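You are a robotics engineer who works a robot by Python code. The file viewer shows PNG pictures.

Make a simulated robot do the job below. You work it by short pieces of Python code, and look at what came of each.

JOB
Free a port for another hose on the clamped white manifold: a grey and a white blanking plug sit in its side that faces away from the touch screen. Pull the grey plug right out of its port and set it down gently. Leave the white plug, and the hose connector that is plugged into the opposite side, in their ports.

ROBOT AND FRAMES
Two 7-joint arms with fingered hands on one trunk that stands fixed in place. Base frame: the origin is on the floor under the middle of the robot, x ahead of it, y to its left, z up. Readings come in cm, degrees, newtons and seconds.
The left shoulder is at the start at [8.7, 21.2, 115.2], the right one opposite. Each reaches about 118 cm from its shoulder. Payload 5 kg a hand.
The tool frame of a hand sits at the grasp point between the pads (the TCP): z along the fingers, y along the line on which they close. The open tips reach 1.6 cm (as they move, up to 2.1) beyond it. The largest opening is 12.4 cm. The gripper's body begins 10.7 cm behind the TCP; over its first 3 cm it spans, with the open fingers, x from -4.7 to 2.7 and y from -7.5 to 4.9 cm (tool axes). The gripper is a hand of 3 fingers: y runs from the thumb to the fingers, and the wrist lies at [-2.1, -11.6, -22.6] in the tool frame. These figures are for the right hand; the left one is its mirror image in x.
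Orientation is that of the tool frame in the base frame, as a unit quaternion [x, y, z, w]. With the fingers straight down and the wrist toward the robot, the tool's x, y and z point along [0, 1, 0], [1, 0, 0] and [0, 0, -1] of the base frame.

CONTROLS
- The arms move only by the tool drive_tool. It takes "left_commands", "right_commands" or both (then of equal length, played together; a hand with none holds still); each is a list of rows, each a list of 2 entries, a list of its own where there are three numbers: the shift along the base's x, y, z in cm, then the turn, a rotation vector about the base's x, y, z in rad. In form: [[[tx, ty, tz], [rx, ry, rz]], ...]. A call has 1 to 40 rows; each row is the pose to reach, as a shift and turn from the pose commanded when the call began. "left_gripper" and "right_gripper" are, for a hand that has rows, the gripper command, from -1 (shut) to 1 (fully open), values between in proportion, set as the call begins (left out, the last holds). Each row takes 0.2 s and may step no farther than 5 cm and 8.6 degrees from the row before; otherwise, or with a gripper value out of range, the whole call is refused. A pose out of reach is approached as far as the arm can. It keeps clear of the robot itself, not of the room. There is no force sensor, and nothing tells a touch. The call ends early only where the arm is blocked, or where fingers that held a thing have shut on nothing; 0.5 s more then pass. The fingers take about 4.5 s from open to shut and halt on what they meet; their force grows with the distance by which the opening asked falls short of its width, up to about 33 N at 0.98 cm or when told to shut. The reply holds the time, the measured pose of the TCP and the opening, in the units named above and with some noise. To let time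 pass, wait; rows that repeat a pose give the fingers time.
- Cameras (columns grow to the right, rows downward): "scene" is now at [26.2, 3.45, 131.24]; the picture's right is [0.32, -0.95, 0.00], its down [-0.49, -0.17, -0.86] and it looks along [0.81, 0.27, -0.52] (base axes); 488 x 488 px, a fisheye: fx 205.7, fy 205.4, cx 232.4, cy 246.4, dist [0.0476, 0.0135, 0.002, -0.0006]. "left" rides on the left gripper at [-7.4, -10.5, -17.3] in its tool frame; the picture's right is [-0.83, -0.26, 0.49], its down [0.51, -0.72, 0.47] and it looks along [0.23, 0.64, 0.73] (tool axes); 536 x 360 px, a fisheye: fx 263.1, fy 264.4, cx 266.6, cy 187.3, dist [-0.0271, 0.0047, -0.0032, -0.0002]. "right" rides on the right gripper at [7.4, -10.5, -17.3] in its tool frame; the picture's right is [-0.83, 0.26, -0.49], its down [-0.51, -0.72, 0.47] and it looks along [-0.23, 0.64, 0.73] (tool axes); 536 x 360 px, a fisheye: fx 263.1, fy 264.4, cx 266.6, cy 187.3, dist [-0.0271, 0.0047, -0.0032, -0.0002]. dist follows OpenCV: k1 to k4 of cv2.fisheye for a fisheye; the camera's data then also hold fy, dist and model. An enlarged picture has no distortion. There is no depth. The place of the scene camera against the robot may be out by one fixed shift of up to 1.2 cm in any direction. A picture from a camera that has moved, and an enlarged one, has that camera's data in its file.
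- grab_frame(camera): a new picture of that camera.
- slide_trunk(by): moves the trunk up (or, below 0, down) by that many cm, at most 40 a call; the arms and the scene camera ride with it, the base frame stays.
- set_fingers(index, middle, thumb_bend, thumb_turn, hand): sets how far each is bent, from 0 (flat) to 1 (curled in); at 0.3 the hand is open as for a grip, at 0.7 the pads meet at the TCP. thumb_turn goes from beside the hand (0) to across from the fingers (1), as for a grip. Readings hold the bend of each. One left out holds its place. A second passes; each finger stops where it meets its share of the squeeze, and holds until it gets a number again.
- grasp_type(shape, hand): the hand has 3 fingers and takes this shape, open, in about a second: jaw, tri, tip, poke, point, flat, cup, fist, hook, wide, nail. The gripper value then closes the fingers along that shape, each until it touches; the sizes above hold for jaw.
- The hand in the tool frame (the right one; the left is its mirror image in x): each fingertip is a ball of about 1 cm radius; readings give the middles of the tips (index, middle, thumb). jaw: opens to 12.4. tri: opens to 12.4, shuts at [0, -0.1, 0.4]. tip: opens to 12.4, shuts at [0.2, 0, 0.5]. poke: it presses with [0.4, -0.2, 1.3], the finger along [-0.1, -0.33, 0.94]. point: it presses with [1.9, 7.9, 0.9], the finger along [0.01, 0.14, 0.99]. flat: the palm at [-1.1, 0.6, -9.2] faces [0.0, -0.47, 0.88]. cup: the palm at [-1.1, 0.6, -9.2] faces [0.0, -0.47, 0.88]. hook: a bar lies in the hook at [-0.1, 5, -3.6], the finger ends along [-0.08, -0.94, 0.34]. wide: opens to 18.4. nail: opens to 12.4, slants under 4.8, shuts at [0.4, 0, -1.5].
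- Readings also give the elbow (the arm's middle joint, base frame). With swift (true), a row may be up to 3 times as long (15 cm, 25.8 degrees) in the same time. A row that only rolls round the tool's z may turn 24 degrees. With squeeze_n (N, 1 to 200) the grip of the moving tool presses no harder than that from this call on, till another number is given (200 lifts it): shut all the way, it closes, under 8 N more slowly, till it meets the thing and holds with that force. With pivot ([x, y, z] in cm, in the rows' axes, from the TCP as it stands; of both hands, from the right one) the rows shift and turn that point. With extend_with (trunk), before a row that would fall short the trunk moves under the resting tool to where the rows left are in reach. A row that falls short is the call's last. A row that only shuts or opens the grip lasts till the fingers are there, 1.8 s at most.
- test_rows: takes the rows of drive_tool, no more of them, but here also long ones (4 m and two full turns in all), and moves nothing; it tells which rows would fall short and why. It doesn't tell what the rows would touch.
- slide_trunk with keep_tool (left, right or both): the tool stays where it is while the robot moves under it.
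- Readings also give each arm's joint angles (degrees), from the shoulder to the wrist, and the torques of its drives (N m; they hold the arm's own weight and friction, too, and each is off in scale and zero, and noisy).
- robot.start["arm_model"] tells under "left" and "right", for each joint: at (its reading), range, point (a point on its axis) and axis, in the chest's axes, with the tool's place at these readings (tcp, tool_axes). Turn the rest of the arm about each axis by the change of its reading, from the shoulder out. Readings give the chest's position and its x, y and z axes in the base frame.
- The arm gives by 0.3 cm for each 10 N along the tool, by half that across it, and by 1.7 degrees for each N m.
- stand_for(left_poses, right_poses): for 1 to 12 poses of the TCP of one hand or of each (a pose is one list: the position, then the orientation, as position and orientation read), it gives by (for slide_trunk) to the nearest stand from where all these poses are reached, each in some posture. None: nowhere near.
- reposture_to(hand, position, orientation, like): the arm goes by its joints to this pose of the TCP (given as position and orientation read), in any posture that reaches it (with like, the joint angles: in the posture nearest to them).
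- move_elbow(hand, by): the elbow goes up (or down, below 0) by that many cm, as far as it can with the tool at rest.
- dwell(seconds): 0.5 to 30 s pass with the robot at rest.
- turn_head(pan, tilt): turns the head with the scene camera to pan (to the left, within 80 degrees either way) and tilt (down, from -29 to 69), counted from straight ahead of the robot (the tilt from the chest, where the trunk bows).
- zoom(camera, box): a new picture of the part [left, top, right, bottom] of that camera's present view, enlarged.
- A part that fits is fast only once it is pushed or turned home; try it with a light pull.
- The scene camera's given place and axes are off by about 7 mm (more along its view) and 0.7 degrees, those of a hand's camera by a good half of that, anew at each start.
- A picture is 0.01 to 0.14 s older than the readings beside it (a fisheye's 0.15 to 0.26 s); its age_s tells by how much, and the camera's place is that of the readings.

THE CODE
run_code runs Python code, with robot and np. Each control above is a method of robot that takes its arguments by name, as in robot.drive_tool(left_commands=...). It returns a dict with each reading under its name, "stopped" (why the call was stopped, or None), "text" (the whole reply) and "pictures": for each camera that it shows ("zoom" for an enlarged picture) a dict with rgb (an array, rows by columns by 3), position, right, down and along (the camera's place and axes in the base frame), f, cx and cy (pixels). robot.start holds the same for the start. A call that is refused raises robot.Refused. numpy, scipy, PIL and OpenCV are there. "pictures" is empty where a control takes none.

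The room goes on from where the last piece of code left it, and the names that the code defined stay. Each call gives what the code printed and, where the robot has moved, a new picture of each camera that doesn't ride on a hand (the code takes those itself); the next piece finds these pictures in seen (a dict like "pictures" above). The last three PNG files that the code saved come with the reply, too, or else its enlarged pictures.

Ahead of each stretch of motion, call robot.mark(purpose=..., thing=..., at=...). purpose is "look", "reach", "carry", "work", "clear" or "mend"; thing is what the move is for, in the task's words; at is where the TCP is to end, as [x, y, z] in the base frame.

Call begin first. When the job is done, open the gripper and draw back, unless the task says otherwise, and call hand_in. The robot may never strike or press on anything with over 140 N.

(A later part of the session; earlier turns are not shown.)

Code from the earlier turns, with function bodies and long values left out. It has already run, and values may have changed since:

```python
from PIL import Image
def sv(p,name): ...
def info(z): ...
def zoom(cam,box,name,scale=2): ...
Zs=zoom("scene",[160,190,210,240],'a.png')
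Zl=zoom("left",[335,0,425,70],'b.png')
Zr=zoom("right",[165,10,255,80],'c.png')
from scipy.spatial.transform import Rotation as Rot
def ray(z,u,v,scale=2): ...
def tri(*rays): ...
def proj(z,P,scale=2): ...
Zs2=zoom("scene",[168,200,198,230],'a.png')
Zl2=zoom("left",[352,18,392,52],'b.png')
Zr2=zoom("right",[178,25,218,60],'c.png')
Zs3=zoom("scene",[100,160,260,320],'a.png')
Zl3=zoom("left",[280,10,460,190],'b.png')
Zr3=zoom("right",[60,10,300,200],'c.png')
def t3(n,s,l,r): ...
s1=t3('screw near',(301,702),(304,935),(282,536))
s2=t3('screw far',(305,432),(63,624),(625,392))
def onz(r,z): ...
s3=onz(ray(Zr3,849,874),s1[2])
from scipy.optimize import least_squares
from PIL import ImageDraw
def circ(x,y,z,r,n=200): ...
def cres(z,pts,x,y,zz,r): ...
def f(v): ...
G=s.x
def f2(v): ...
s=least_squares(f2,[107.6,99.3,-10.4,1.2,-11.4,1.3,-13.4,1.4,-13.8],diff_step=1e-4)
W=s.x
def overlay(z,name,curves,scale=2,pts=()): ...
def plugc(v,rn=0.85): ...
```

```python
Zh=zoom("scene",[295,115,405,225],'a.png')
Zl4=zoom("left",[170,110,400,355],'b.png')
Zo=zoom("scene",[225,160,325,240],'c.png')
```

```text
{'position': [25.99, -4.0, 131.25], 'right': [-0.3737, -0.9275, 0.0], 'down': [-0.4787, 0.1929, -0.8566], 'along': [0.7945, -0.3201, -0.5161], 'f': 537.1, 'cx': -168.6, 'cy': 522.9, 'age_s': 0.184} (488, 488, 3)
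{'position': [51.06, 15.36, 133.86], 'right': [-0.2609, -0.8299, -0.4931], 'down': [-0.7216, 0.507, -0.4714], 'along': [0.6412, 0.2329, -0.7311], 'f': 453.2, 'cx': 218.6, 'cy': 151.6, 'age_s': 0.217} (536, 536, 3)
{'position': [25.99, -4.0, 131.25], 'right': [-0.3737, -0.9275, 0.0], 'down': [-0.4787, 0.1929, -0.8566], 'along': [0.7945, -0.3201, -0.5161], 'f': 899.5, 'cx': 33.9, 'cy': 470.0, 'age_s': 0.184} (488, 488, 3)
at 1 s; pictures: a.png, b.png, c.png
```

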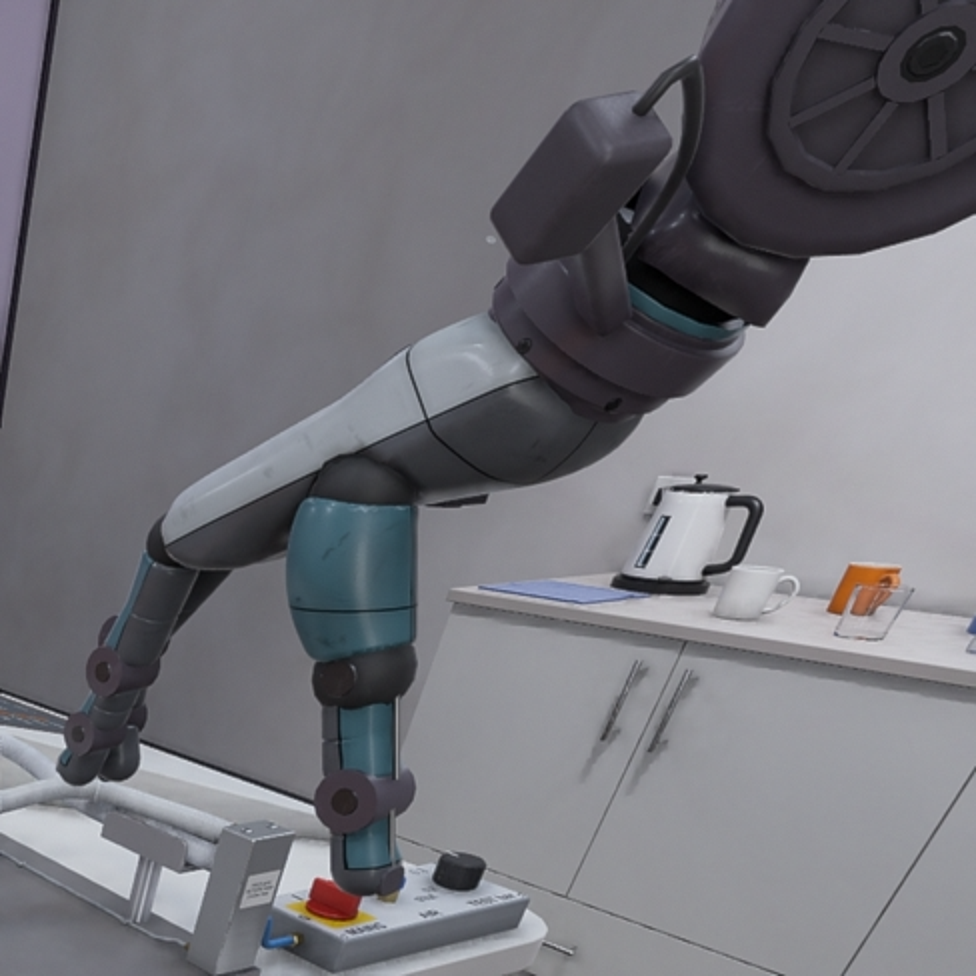

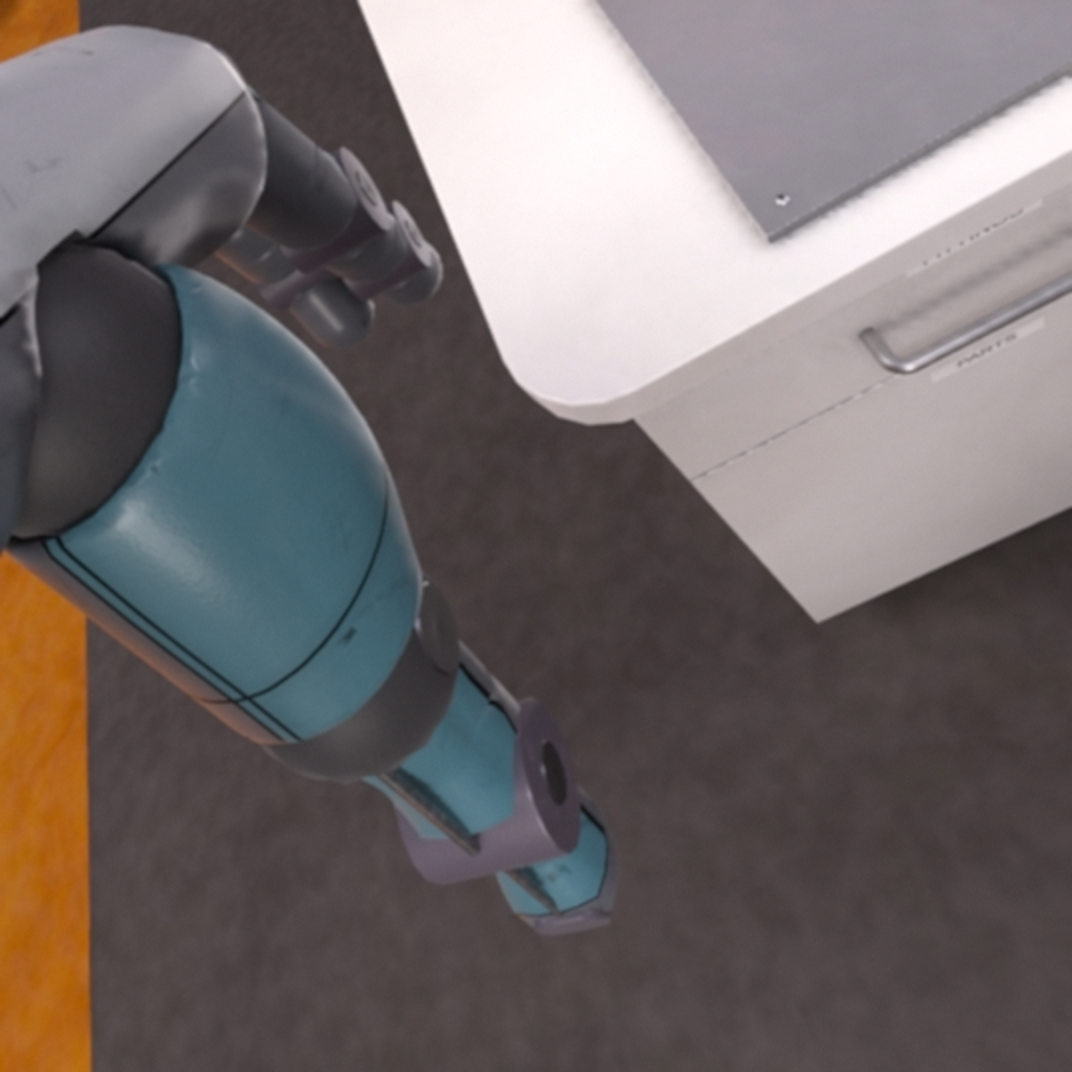

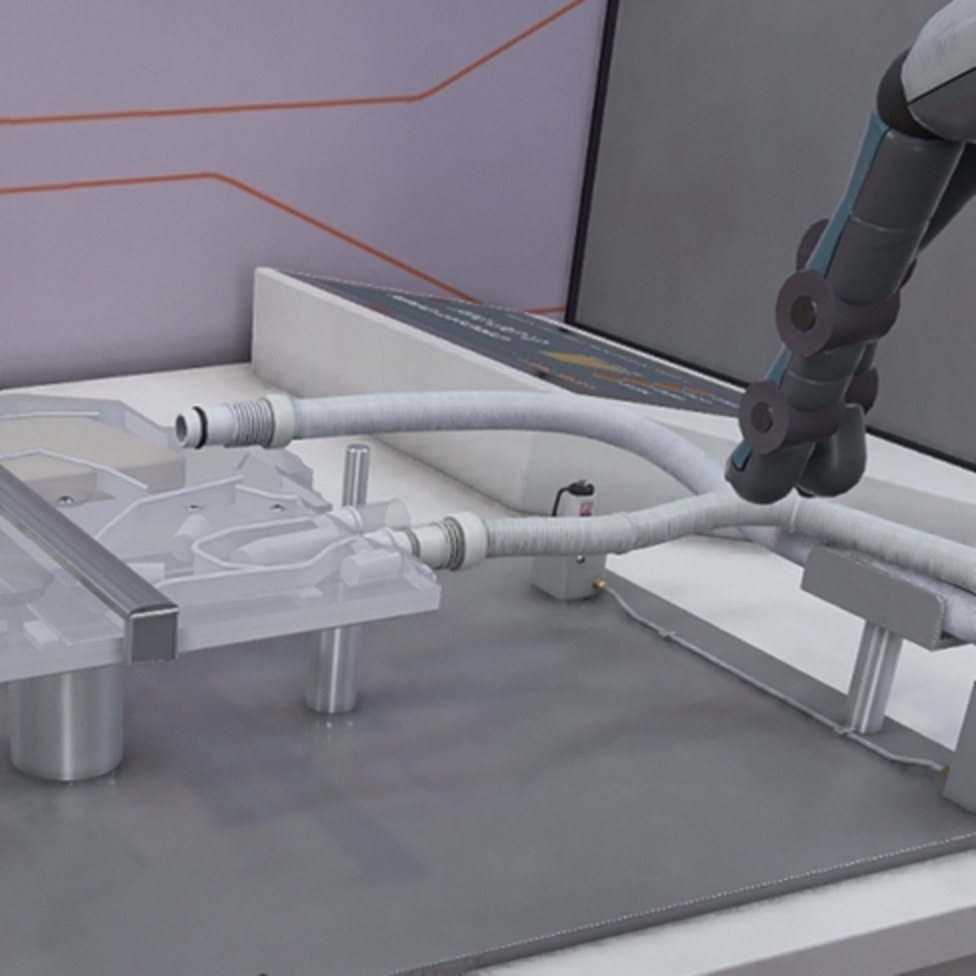

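```python
from scipy.spatial.transform import Slerp
def ori(al,ps):
    a,p=np.radians([al,ps]); y=np.array([np.sin(a),0,np.cos(a)]); f=np.array([np.cos(a),0,-np.sin(a)])
    z=np.cos(p)*f+np.sin(p)*np.array([0,-1,0]); return Rot.from_matrix(np.stack([np.cross(y,z),y,z],1))
cmdP=np.array(robot.start['left_position'],float); cmdR=Rot.from_quat(robot.start['left_orientation'])
def rows_of(poses): return [[(np.array(p)-cmdP).tolist(),(R*cmdR.inv()).as_rotvec().tolist()] for p,R in poses]
neck=np.array([104.5,-13.48,99.1])
for al,ps in[(28,28),(28,40),(20,28)]:
    Rg=ori(al,ps); Pg=neck-Rg.apply([-0.2,0,0.5]); Ppre=Pg-Rg.apply([0,0,8])
    print(al,ps,'wrist',Pg+Rg.apply([2.1,-11.6,-22.6]),'cam',Pg+Rg.apply([-7.4,-10.5,-17.3]),Ppre)
    r=robot.test_rows(left_commands=rows_of([(Ppre,Rg),(Pg,Rg),(Pg+[0,8,0],Rg),([97,-2,88.6],ori(90,ps))])); print(r['text'])
```

```text
28 28 wrist [81.999 -0.604 97.926] cam [ 82.709 -11.481  98.794] [ 97.956  -9.313 102.579]
every row is in reach
left fingertips at the last pose, as now bent (base frame): [[104.1, -3.0, 88.7], [104.1, -0.8, 87.5], [89.8, -2.1, 88.5]]
28 40 wrist [84.735  3.13  96.471] cam [83.445 -7.554 98.403] [ 98.864  -7.863 102.097]
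every row is in reach
left fingertips at the last pose, as now bent (base frame): [[104.1, -3.0, 88.9], [104.1, -1.1, 87.3], [89.8, -2.1, 88.5]]
20 28 wrist [82.381 -0.604 94.806] cam [ 82.964 -11.481  95.765] [ 97.536  -9.313 101.635]
every row is in reach
left fingertips at the last pose, as now bent (base frame): [[104.1, -3.0, 88.7], [104.1, -0.8, 87.5], [89.8, -2.1, 88.5]]
at 1 s; pictures: scene
```

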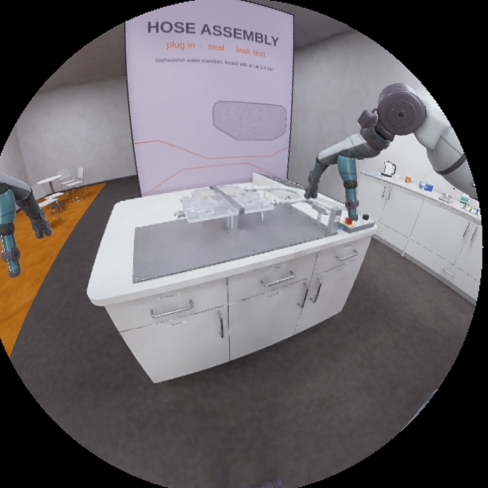

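```python
AL,PS=27,25
Rg=ori(AL,PS); Pg=neck-Rg.apply([-0.2,0,0.5])
robot.mark(purpose="reach",thing="grey blanking plug",at=Pg.round(1).tolist())
r=robot.grasp_type(shape="tip",hand="left")
def show(r):
    print('stopped',r['stopped'],'t',r['t'])
    for k in r:
        if k.startswith('left_'): print(' ',k,r[k])
show(r)
p=robot.grab_frame(camera="left")['pictures']['left']; overlay(p,'a.png',[])
```

```text
stopped None t 2.4
  left_position [61.56, 22.6, 116.28]
  left_orientation [0.707, 0.707, 0.001, -0.001]
  left_width 11.62
  left_shape tip
  left_bend [0.31, 0.92, 0.3, 0.97]
  left_fingertips [[0.05, 7.1, 0.31], [1.32, -0.35, -5.51], [0.0, -7.2, 0.19]]
  left_joint angles [107.7, 50.3, -35.1, 126.8, 69.8, -115.2, 56.5]
  left_joint torques [27.27, 2.17, 15.23, -0.41, -0.93, 1.44, -0.15]
  left_elbow [40.46, 56.48, 109.63]
at 3 s; pictures: scene, a.png
```

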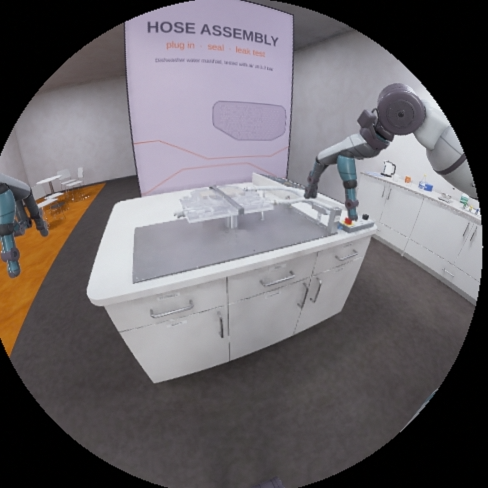

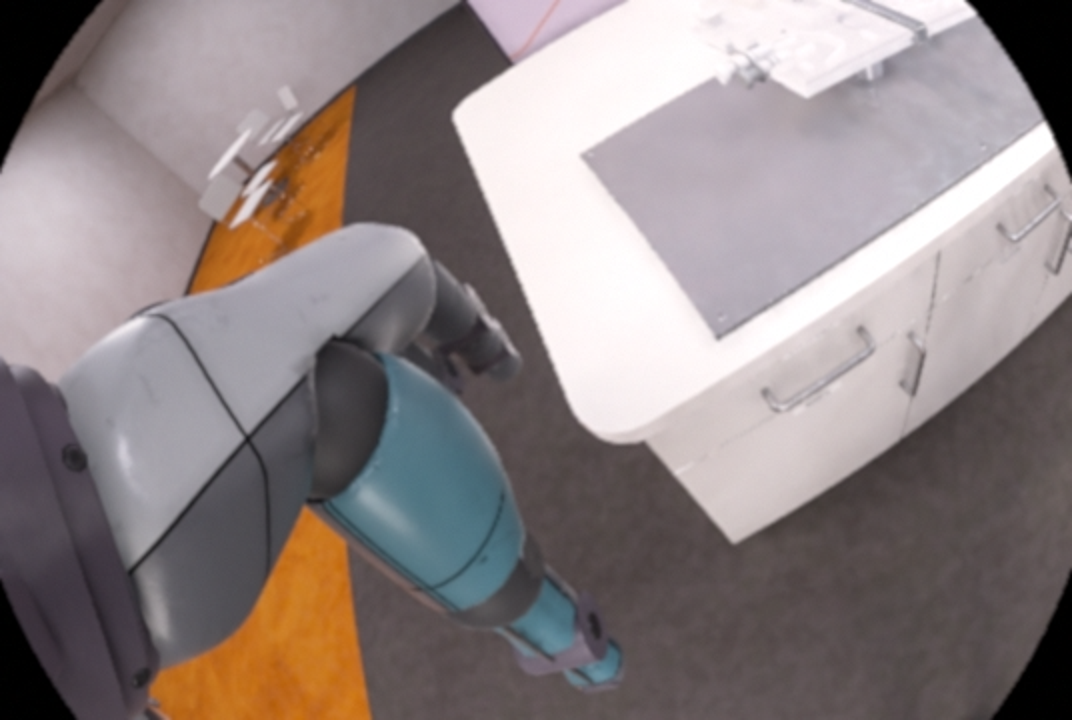

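```python
def ease(n):
    t=np.arange(1,n+1)/n; return 3*t**2-2*t**3
def path(P1,R1,n,ctrl=None,P0=None,R0=None):
    P0=cmdP if P0 is None else np.array(P0); R0=cmdR if R0 is None else R0
    sl=Slerp([0,1],Rot.concatenate([R0,R1])); out=[]
    for s in ease(n):
        pts=[P0]+[np.array(c,float) for c in (ctrl or [])]+[np.array(P1,float)]
        while len(pts)>1: pts=[a*(1-s)+b*s for a,b in zip(pts,pts[1:])]
        out.append((pts[0],sl(min(s,1.0))))
    return out
def go(poses,**kw):
    global cmdP,cmdR,last
    r=robot.drive_tool(left_commands=rows_of(poses),**kw); last=r
    if r['stopped'] is None: cmdP,cmdR=np.array(poses[-1][0],float),poses[-1][1]
    else: print(r['text']); cmdP=np.array(r['left_position'],float); cmdR=Rot.from_quat(r['left_orientation'])
    show(r); print('  cmd',cmdP,'ang err',np.degrees((Rot.from_quat(r['left_orientation'])*cmdR.inv()).as_rotvec())); return r
def tips(r): return np.array(r['left_position'])+Rot.from_quat(r['left_orientation']).apply(r['left_fingertips'])
Ppre=Pg-Rg.apply([0,0,7])
ps=path(Ppre,Rg,20,ctrl=[Ppre-Rg.apply([0,0,16])])
print(robot.test_rows(left_commands=rows_of(ps))['text'])
print(np.array([p+R.apply([2.1,-11.6,-22.6]) for p,R in ps])[::3])
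r=go(ps,left_gripper=-0.22)
L1=robot.grab_frame(camera="left")['pictures']['left']; overlay(L1,'a.png',plugc(G)+plugc(W),pts=tips(r))
z=robot.zoom(camera="scene",box=[90,150,230,290])['pictures']['zoom']; overlay(z,'b.png',[],pts=tips(r))
print(proj(L1,neck,1))
```

```text
every row is in reach
left fingertips at the last pose, as now bent (base frame): [[102.0, -10.3, 108.4], [94.2, -6.5, 104.0], [95.4, -10.2, 95.7]]
[[ 50.145  24.345 138.669]
 [ 52.457  20.659 135.769]
 [ 56.682  14.785 129.813]
 [ 62.02    9.053 121.579]
 [ 67.719   4.809 112.645]
 [ 72.714   2.362 105.119]
 [ 75.575   1.388 101.014]]
stopped None t 9.1
  left_position [98.44, -10.15, 102.27]
  left_orientation [0.669, 0.506, 0.232, 0.492]
  left_width 4.99
  left_shape tip
  left_bend [0.54, 0.93, 0.54, 1.0]
  left_fingertips [[0.01, 3.35, 0.46], [1.35, -0.43, -5.68], [0.0, -3.5, 0.26]]
  left_joint angles [85.3, 17.3, -51.8, 87.5, -30.7, -30.2, 84.5]
  left_joint torques [38.23, -2.2, 16.45, 9.86, -0.73, 0.88, -0.19]
  left_elbow [47.01, 32.61, 88.8]
  cmd [ 98.519 -10.129 102.148] ang err [ 0.136 -0.322 -0.148]
[[300.881 264.237]]
at 9 s; pictures: scene, a.png, b.png
```

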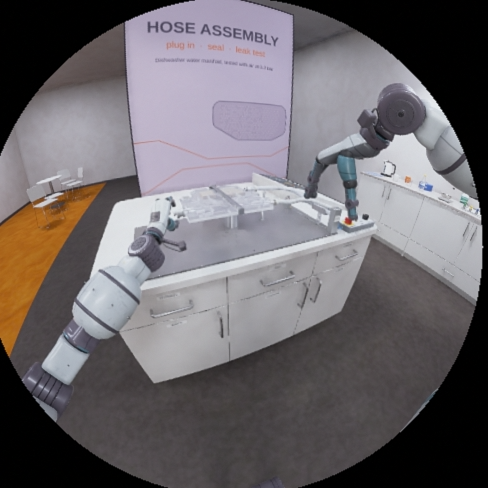

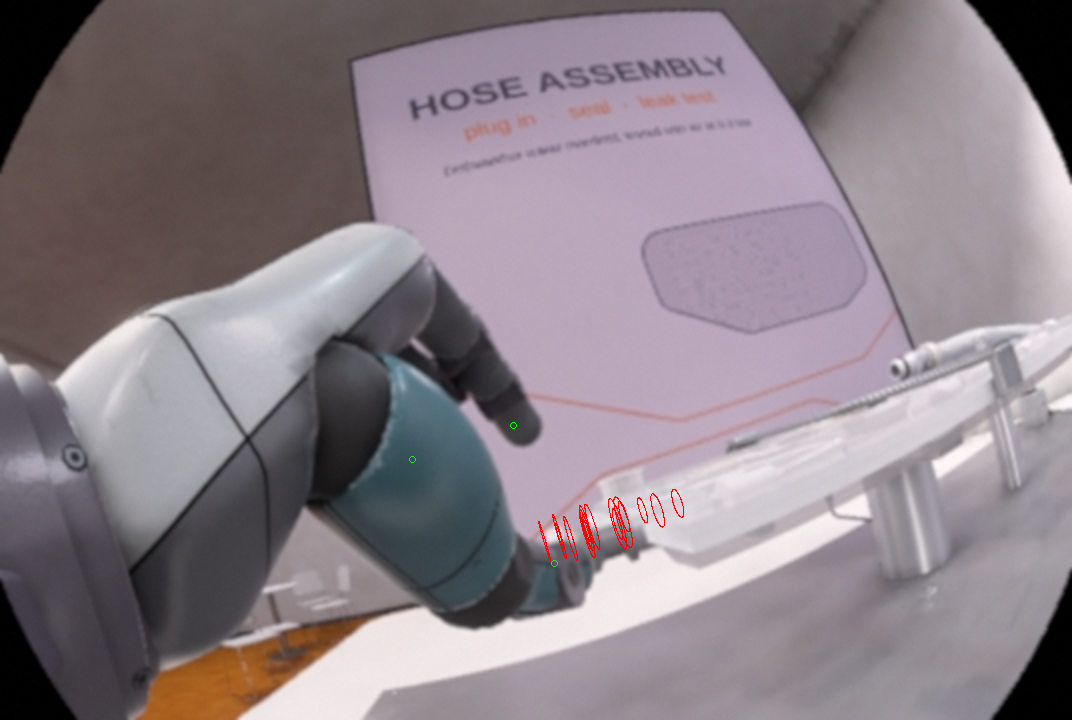

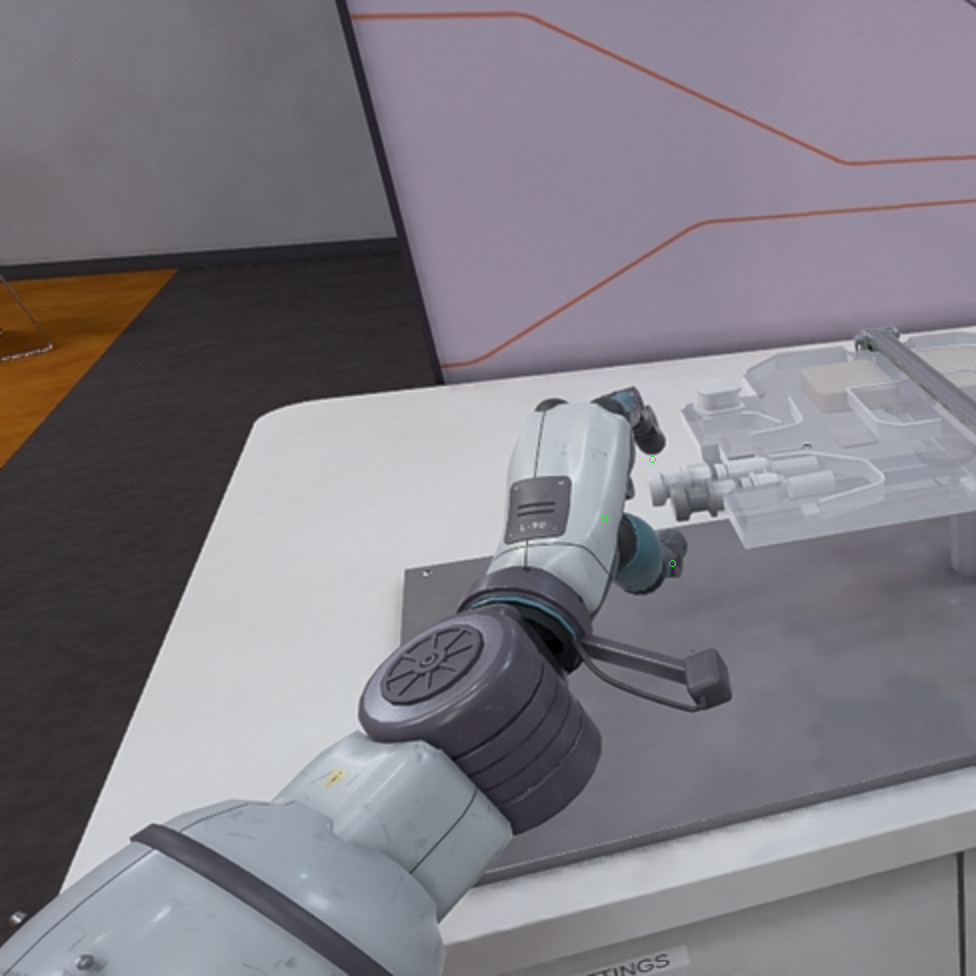

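```python
R1=r
def ball(z,c,rad=1.0):
    d=c-np.array(z['position']); d/=np.linalg.norm(d); a=np.cross(d,[0,0,1]);a/=np.linalg.norm(a);b=np.cross(d,a)
    t=np.linspace(0,2*np.pi,60)[:,None]; return c+rad*(np.cos(t)*a+np.sin(t)*b)
def zo(cam,box,name,r,curves=None):
    z=robot.zoom(camera=cam,box=box)['pictures']['zoom']; T=tips(r)[[0,2]]
    overlay(z,name,(plugc(G)[:6] if curves is None else curves)+[ball(z,t) for t in T],pts=T); return z
Zl5=zo("left",[240,190,350,300],'a.png',r)
Zr5=zo("right",[160,15,215,65],'b.png',r)
Zs5=zo("scene",[155,190,205,240],'c.png',r)
print(tips(r))
```

```text
[[100.32  -10.347 105.074]
 [ 94.166  -6.519 103.95 ]
 [ 97.079 -10.249  99.037]]
at 9 s; pictures: a.png, b.png, c.png
```

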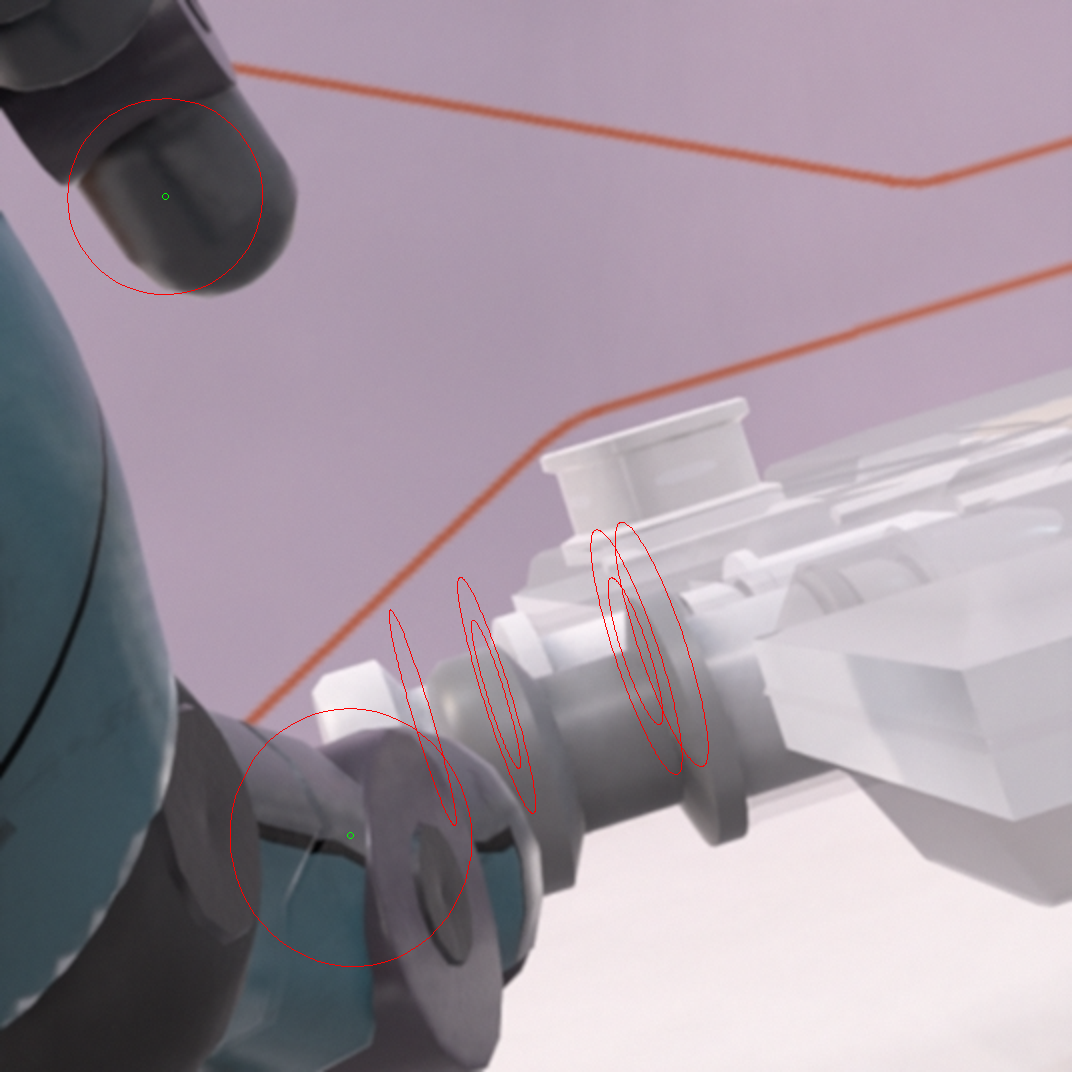

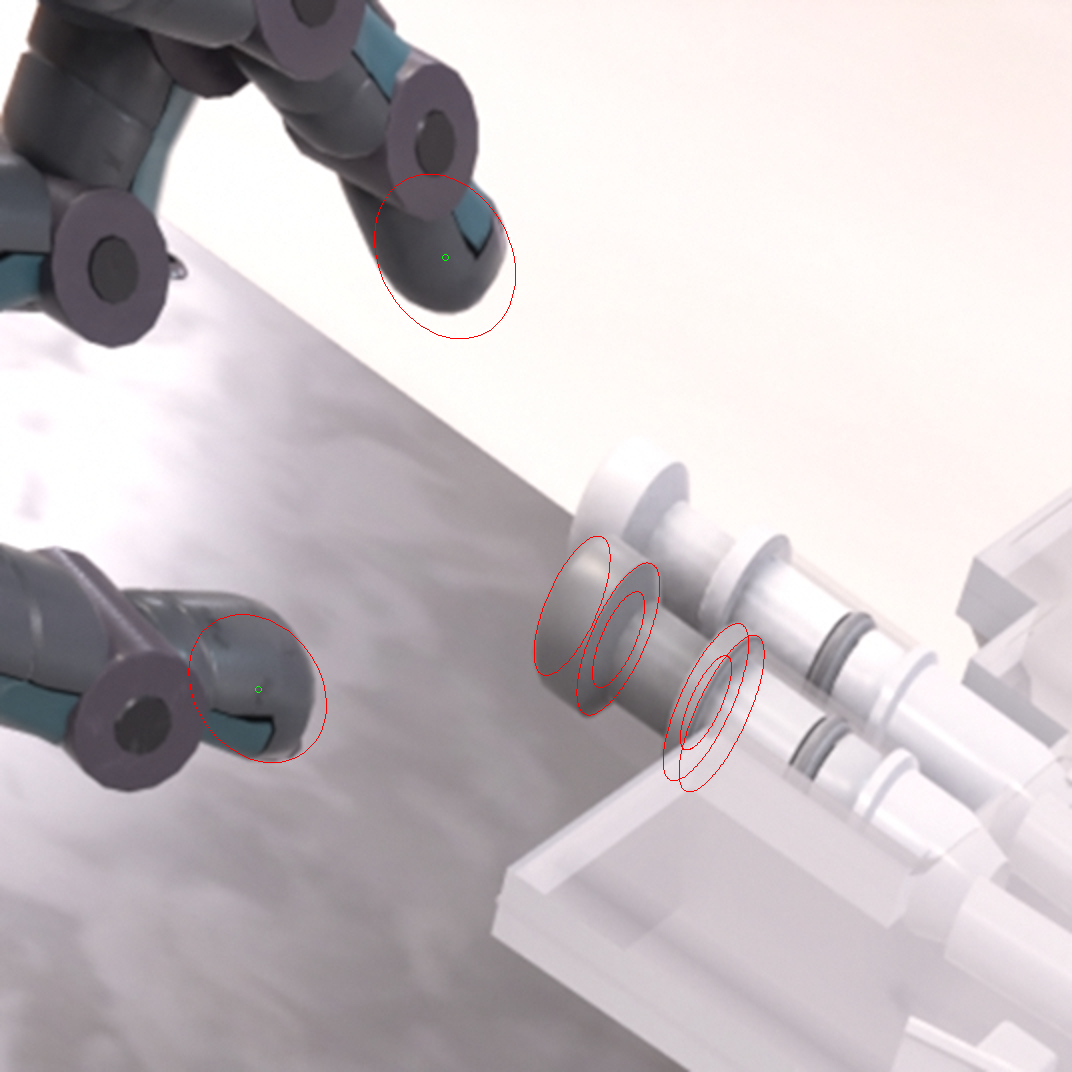

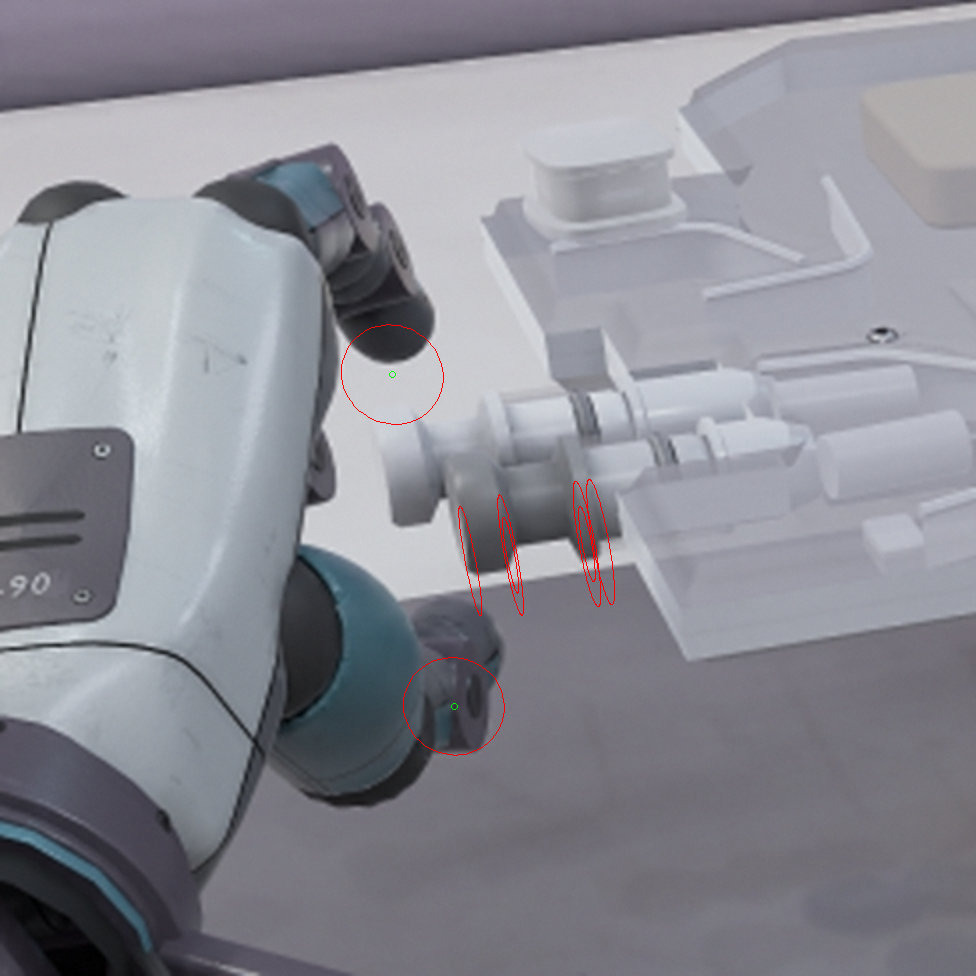

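```python
Zl6=zoom("left",[160,300,240,360],'a.png')
Zl7=zoom("left",[320,150,536,310],'b.png')
Zr6=zoom("right",[225,40,335,150],'c.png')
```

```text
{'position': [76.89, -9.34, 101.58], 'right': [-0.0385, -0.9598, -0.278], 'down': [0.2464, 0.2605, -0.9335], 'along': [0.9684, -0.1045, 0.2264], 'f': 1296.0, 'cx': 676.8, 'cy': -574.9, 'age_s': 0.221} (536, 536, 3)
{'position': [76.89, -9.34, 101.58], 'right': [-0.0385, -0.9598, -0.278], 'down': [0.2464, 0.2605, -0.9335], 'along': [0.9684, -0.1045, 0.2264], 'f': 224.2, 'cx': 55.1, 'cy': 55.1, 'age_s': 0.221} (536, 536, 3)
{'position': [46.41, -34.27, 133.26], 'right': [0.261, -0.8296, 0.4936], 'down': [-0.721, -0.5075, -0.4718], 'along': [0.6419, -0.2327, -0.7306], 'f': 1059.3, 'cx': 203.4, 'cy': 686.2, 'age_s': 0.24} (536, 536, 3)
at 9 s; pictures: a.png, b.png, c.png
```

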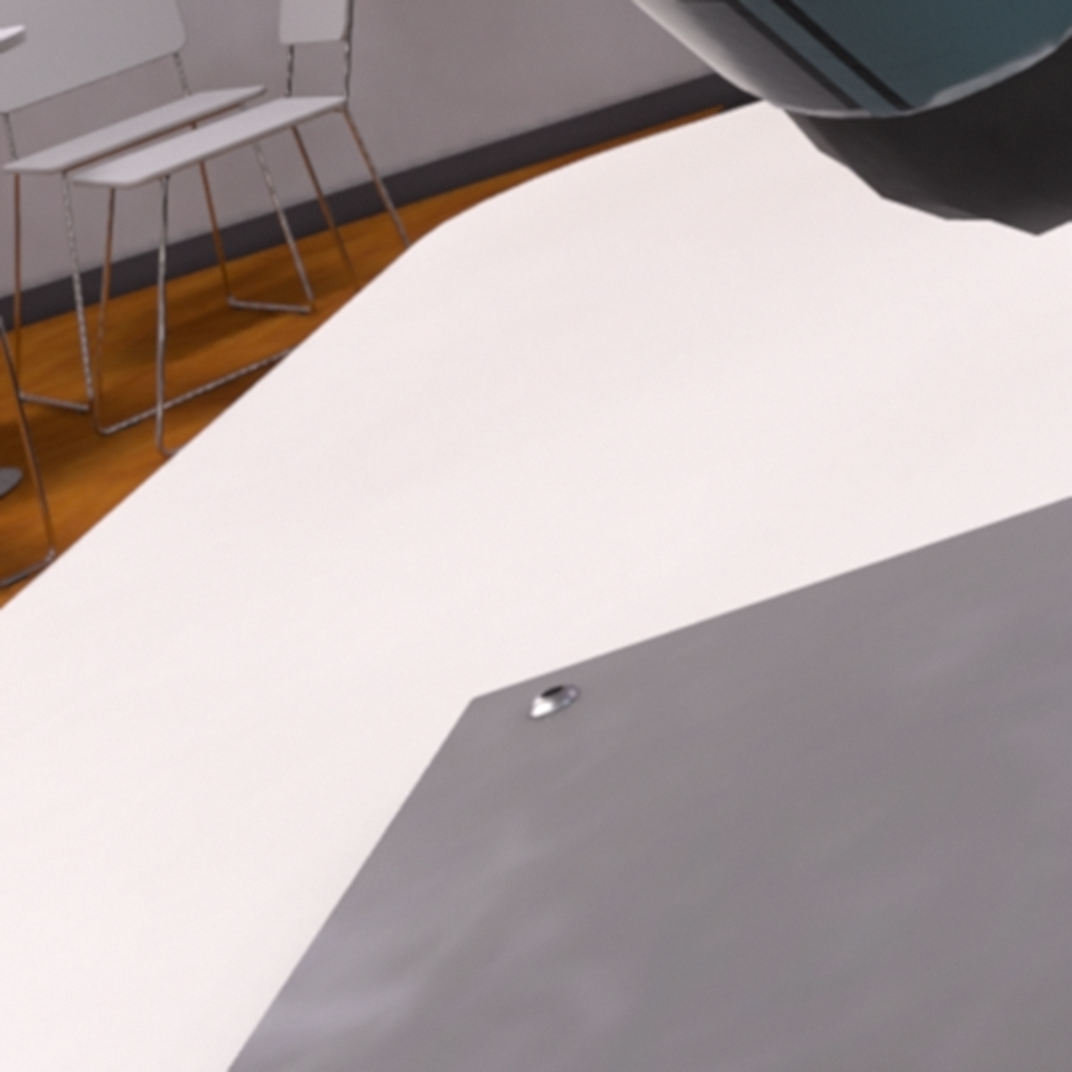

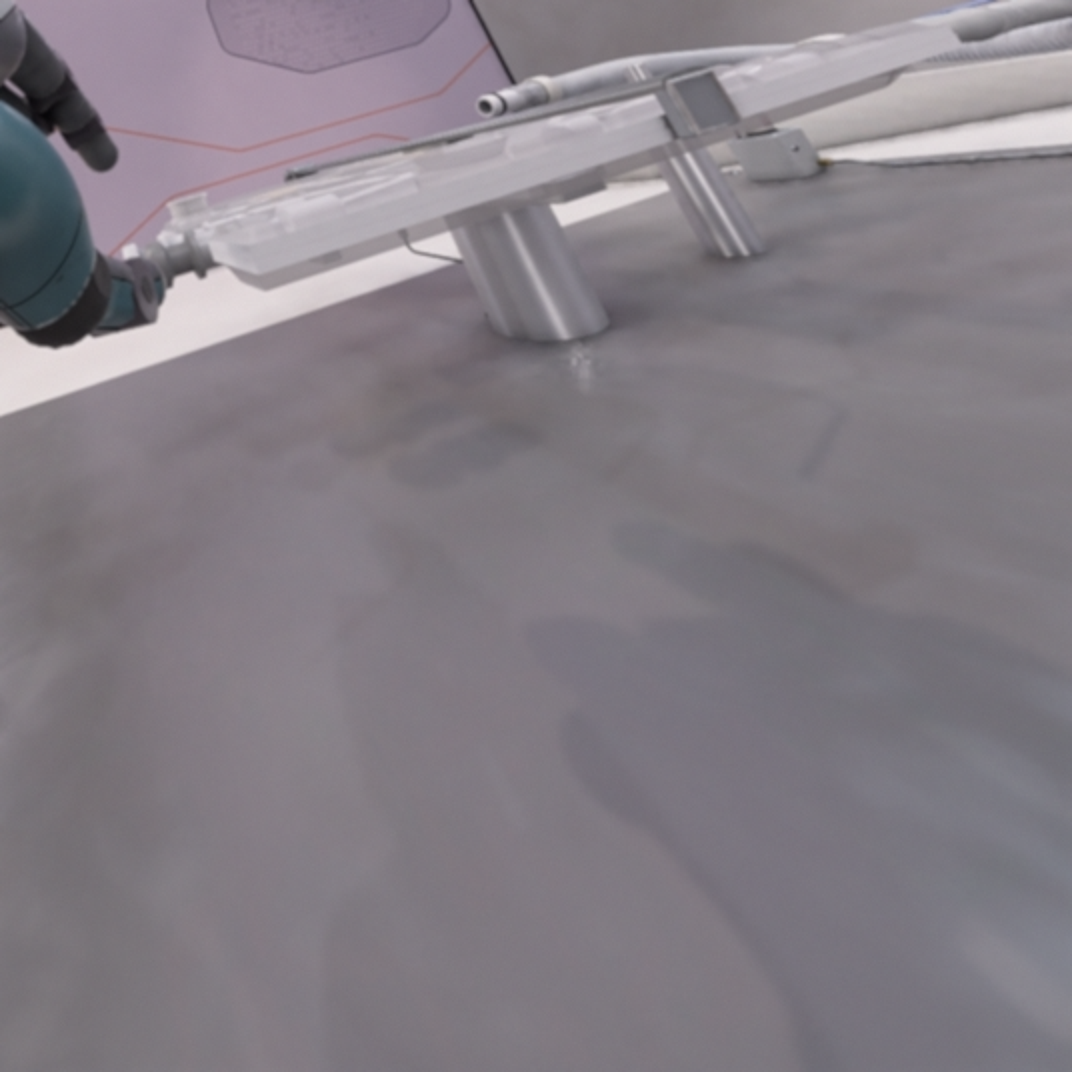

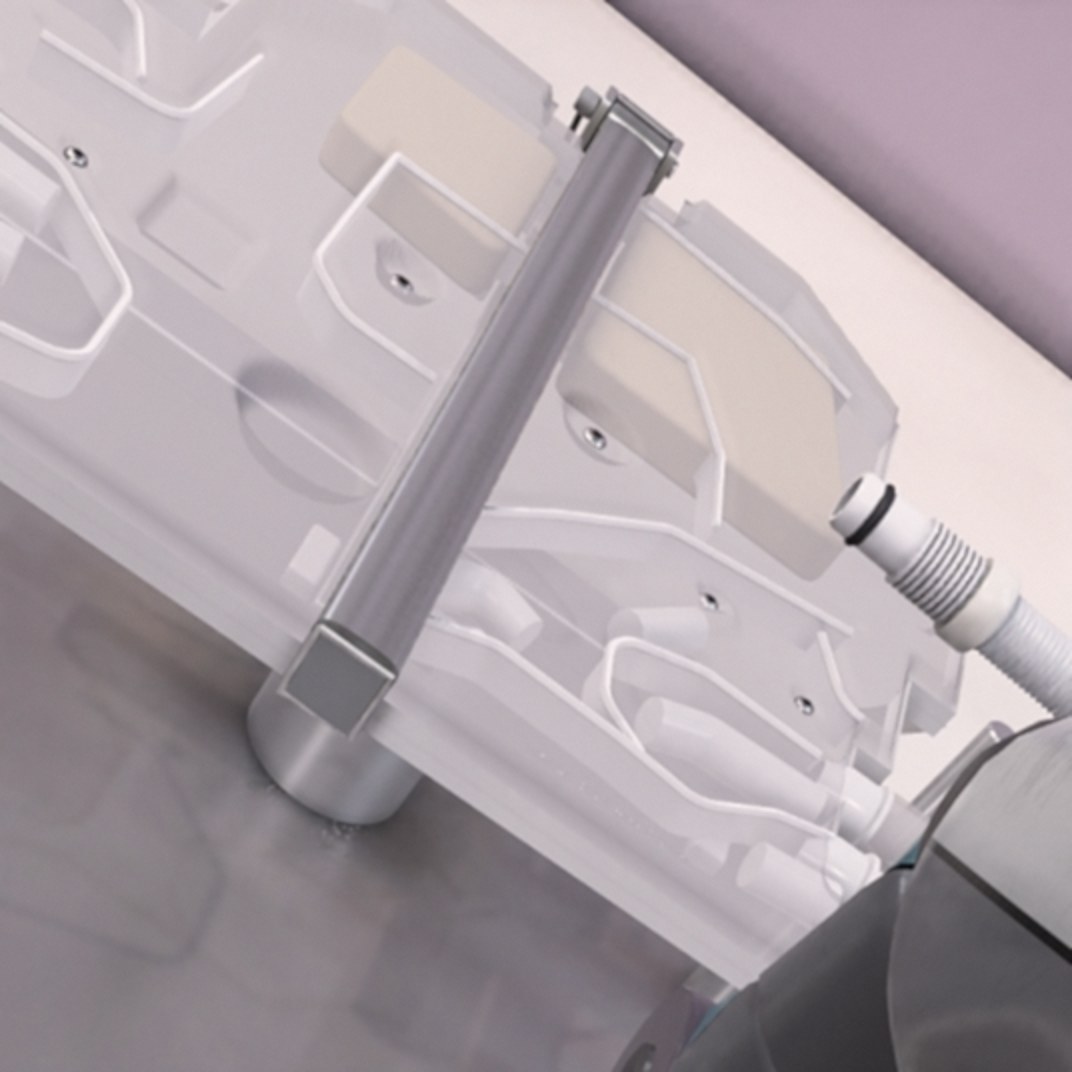

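```python
for z in (Zl,Zl2,Zl3,Zl4,Zl5,Zl6,Zl7,L1): z['cam']='left'
for z in (Zr,Zr2,Zr3,Zr5,Zr6): z['cam']='right'
for z in (Zs,Zs2,Zs3,Zs5,Zh,Zo): z['cam']='scene'
CI={'left':0,'right':1,'scene':2}
def corr(z,E):
    e=E[CI[z['cam']]]; M=np.stack([z['right'],z['down'],z['along']],1); M2=M@Rot.from_rotvec(np.radians(e[3:])).as_matrix()
    q=dict(z); q['position']=np.array(z['position'])+M@e[:3]; q['right'],q['down'],q['along']=M2.T; return q
T1=tips(R1); Tr=np.array(R1['right_position'])+Rot.from_quat(R1['right_orientation']).apply(R1['right_fingertips'])
feats={
 'cb':[(Zs,598,658),(Zl,636,745),(Zr2,243,901),(Zl5,1012,820)],
 'ct':[(Zl,636,708),(Zr2,262,822),(Zl5,963,670),(Zs,594,607)],
 'nt':[(Zl2,778,530),(Zr2,508,650),(Zl5,755,638),(Zs,528,492)],
 'nb':[(Zl2,781,617),(Zl5,787,747),(Zs,531,535)],
 'ft':[(Zl2,336,320),(Zr2,836,438),(Zs,456,333)],
 'screw':[(Zs,791,333),(Zl,594,398),(Zr,813,716)],
 's1':[(Zs3,301,702),(Zl3,304,935),(Zr3,282,536)],
 's2':[(Zs3,305,432),(Zl3,63,624),(Zr,41,281),(Zl6,554,700)],
 's3':[(Zs3,934,553),(Zr3,849,874)],
 'pc':[(Zs3,287,429),(Zl3,40,630),(Zl6,472,698),(Zr,14,231)],
 'clampbl':[(Zo,131,662),(Zr6,279,692),(Zl7,697,137),(Zl3,1016,138)],
 'clampbr':[(Zo,176,657),(Zr6,351,736),(Zl7,741,120)],
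 'hose':[(Zo,181,428),(Zl7,485,106),(Zr6,849,497)],
 'idx':[(Zl5,209,208),(Zr5,441,240),(Zs5,389,317)],
 'thb':[(Zr5,249,680),(Zs5,455,644)],
 'ridx':[(Zo,760,470)],'rmid':[(Zo,832,464)],
}
known={'idx':(T1[0],0.07),'thb':(T1[2],0.12),'ridx':(Tr[0],0.1),'rmid':(Tr[1],0.1)}
def BA(feats,known):
    names=list(feats)
    X0=[known[n][0] if n in known else tri(*[ray(*o) for o in feats[n]])[0] for n in names]
    def res(v):
        E=v[:18].reshape(3,6); X=dict(zip(names,v[18:].reshape(-1,3))); out=[]
        for n in names:
            for z,u,w in feats[n]:
                o,d=ray(corr(z,E),u,w); dd=X[n]-o; L=np.linalg.norm(dd)
                out+=list(np.cross(dd/L,d)/np.hypot(1.0/z['f'],0.0005))
            if n in known: out+=list((X[n]-known[n][0])/known[n][1])
        out+=[(X['s1'][2]-X['s2'][2])/0.05,(X['s1'][2]-X['s3'][2])/0.05]
        out+=list((E/np.array([[.3,.3,.4,.35,.35,.35]]*2+[[.8,.8,1,.6,.6,.6]])).ravel())
        return np.array(out)
    s=least_squares(res,np.r_[np.zeros(18),np.ravel(X0)]); cov=np.linalg.inv(s.jac.T@s.jac); sd=np.sqrt(np.diag(cov))[18:].reshape(-1,3)
    E=s.x[:18].reshape(3,6); X=dict(zip(names,s.x[18:].reshape(-1,3))); print('cost',s.cost,len(s.fun)); print(E)
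    for n,e in zip(names,sd): print(n,X[n],e,[np.round(proj(corr(z,E),X[n])[0]-[u,w],0).tolist() for z,u,w in feats[n]])
    return E,X
E,X=BA(feats,known)
def fitG():
    l2,r2,l5=corr(Zl2,E),corr(Zr2,E),corr(Zl5,E)
    def f(v):
        x,z,y0,r0,y1,r1,y2,rr,y3=v
        return cres(l2,[(425,626),(397,668),(415,745),(450,793),(490,811),(505,765),(488,695),(458,647)],x,y0,z,r0)+\
         cres(l2,[(490,571),(530,602),(562,655),(576,715),(565,765)],x,y1,z,r1)+cres(r2,[(435,446),(448,470),(400,470),(365,530),(347,595),(358,634),(385,615)],x,y1,z,r1)+\
         cres(l2,[(572,520),(600,477),(640,490),(680,548),(702,630),(690,683),(660,698),(632,680)],x,y2,z,rr)+\
         cres(l2,[(640,461),(690,505),(718,570),(724,630)],x,y3,z,rr)+cres(r2,[(565,536),(530,560),(495,615),(480,660)],x,y3,z,rr)
    d=X['nt']-np.array([102.615,-15.131,99.832]); v0=G+np.array([d[0],d[2],d[1],0,d[1],0,d[1],0,d[1]])
    s=least_squares(f,v0,diff_step=1e-4); print(s.x,np.std(s.fun)); return s.x
G2=fitG(); W2=W+(G2-G)
for z,n in((Zl5,'a.png'),(Zs5,'b.png')):
    q=corr(z,E); overlay(q,n,plugc(G2)[:6]+[ball(q,T1[0],.88),ball(q,T1[2],.98)])
```

```text
cost 12.05129837040338 185
[[-0.375 -0.212  0.261 -0.227 -0.164  0.293]
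 [-0.126  0.141  0.14  -0.042  0.028  0.255]
 [ 0.078  0.554 -1.041 -0.772  0.046  0.49 ]]
cb [ 96.52  -14.98   98.032] [0.107 0.065 0.069] [[-0.0, 1.0], [-1.0, 3.0], [1.0, 0.0], [0.0, -1.0]]
ct [ 96.465 -14.993  99.235] [0.103 0.064 0.066] [[-0.0, -2.0], [-0.0, 1.0], [0.0, -0.0], [-2.0, 1.0]]
nt [103.434 -15.004  99.229] [0.116 0.067 0.071] [[3.0, -1.0], [-0.0, -1.0], [-0.0, 1.0], [-0.0, -2.0]]
nb [103.589 -14.996  98.035] [0.156 0.075 0.077] [[-1.0, -0.0], [-0.0, -0.0], [2.0, 1.0]]
ft [114.25  -15.303  99.231] [0.168 0.08  0.105] [[1.0, -0.0], [0.0, 1.0], [-2.0, -1.0]]
screw [109.451 -22.724  99.762] [0.196 0.087 0.114] [[-0.0, -0.0], [0.0, 1.0], [0.0, -0.0]]
s1 [85.796  8.136 86.139] [0.17  0.126 0.162] [[-0.0, 1.0], [1.0, -1.0], [-0.0, -2.0]]
s2 [128.391   8.066  86.141] [0.333 0.156 0.16 ] [[1.0, 0.0], [0.0, -1.0], [1.0, -1.0], [-0.0, 1.0]]
s3 [ 85.759 -37.909  86.14 ] [0.262 0.18  0.167] [[-0.0, 0.0], [-0.0, 0.0]]
pc [129.838   9.899  86.156] [0.371 0.172 0.187] [[-1.0, 0.0], [1.0, -1.0], [0.0, 0.0], [-0.0, 0.0]]
clampbl [ 95.618 -35.489  98.144] [0.16  0.109 0.114] [[1.0, 3.0], [0.0, -1.0], [-2.0, -3.0], [-3.0, -1.0]]
clampbr [ 95.626 -37.747  98.21 ] [0.179 0.117 0.126] [[-0.0, -1.0], [-0.0, 1.0], [-5.0, -1.0]]
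hose [118.215 -48.619 101.764] [0.394 0.197 0.187] [[1.0, -1.0], [-0.0, 1.0], [-0.0, -0.0]]
idx [100.344 -10.352 105.097] [0.065 0.059 0.058] [[0.0, 1.0], [-3.0, 1.0], [2.0, -3.0]]
thb [ 97.067 -10.239  99.02 ] [0.096 0.07  0.077] [[0.0, -1.0], [1.0, 1.0]]
ridx [ 64.044 -40.696 115.633] [0.089 0.088 0.079] [[0.0, -0.0]]
rmid [ 64.032 -43.244 115.502] [0.088 0.089 0.079] [[-1.0, -0.0]]
[105.382  98.471 -11.572   1.244 -12.467   1.372 -14.189   1.436 -14.503] 1.1728469899760496
at 9 s; pictures: a.png, b.png
```

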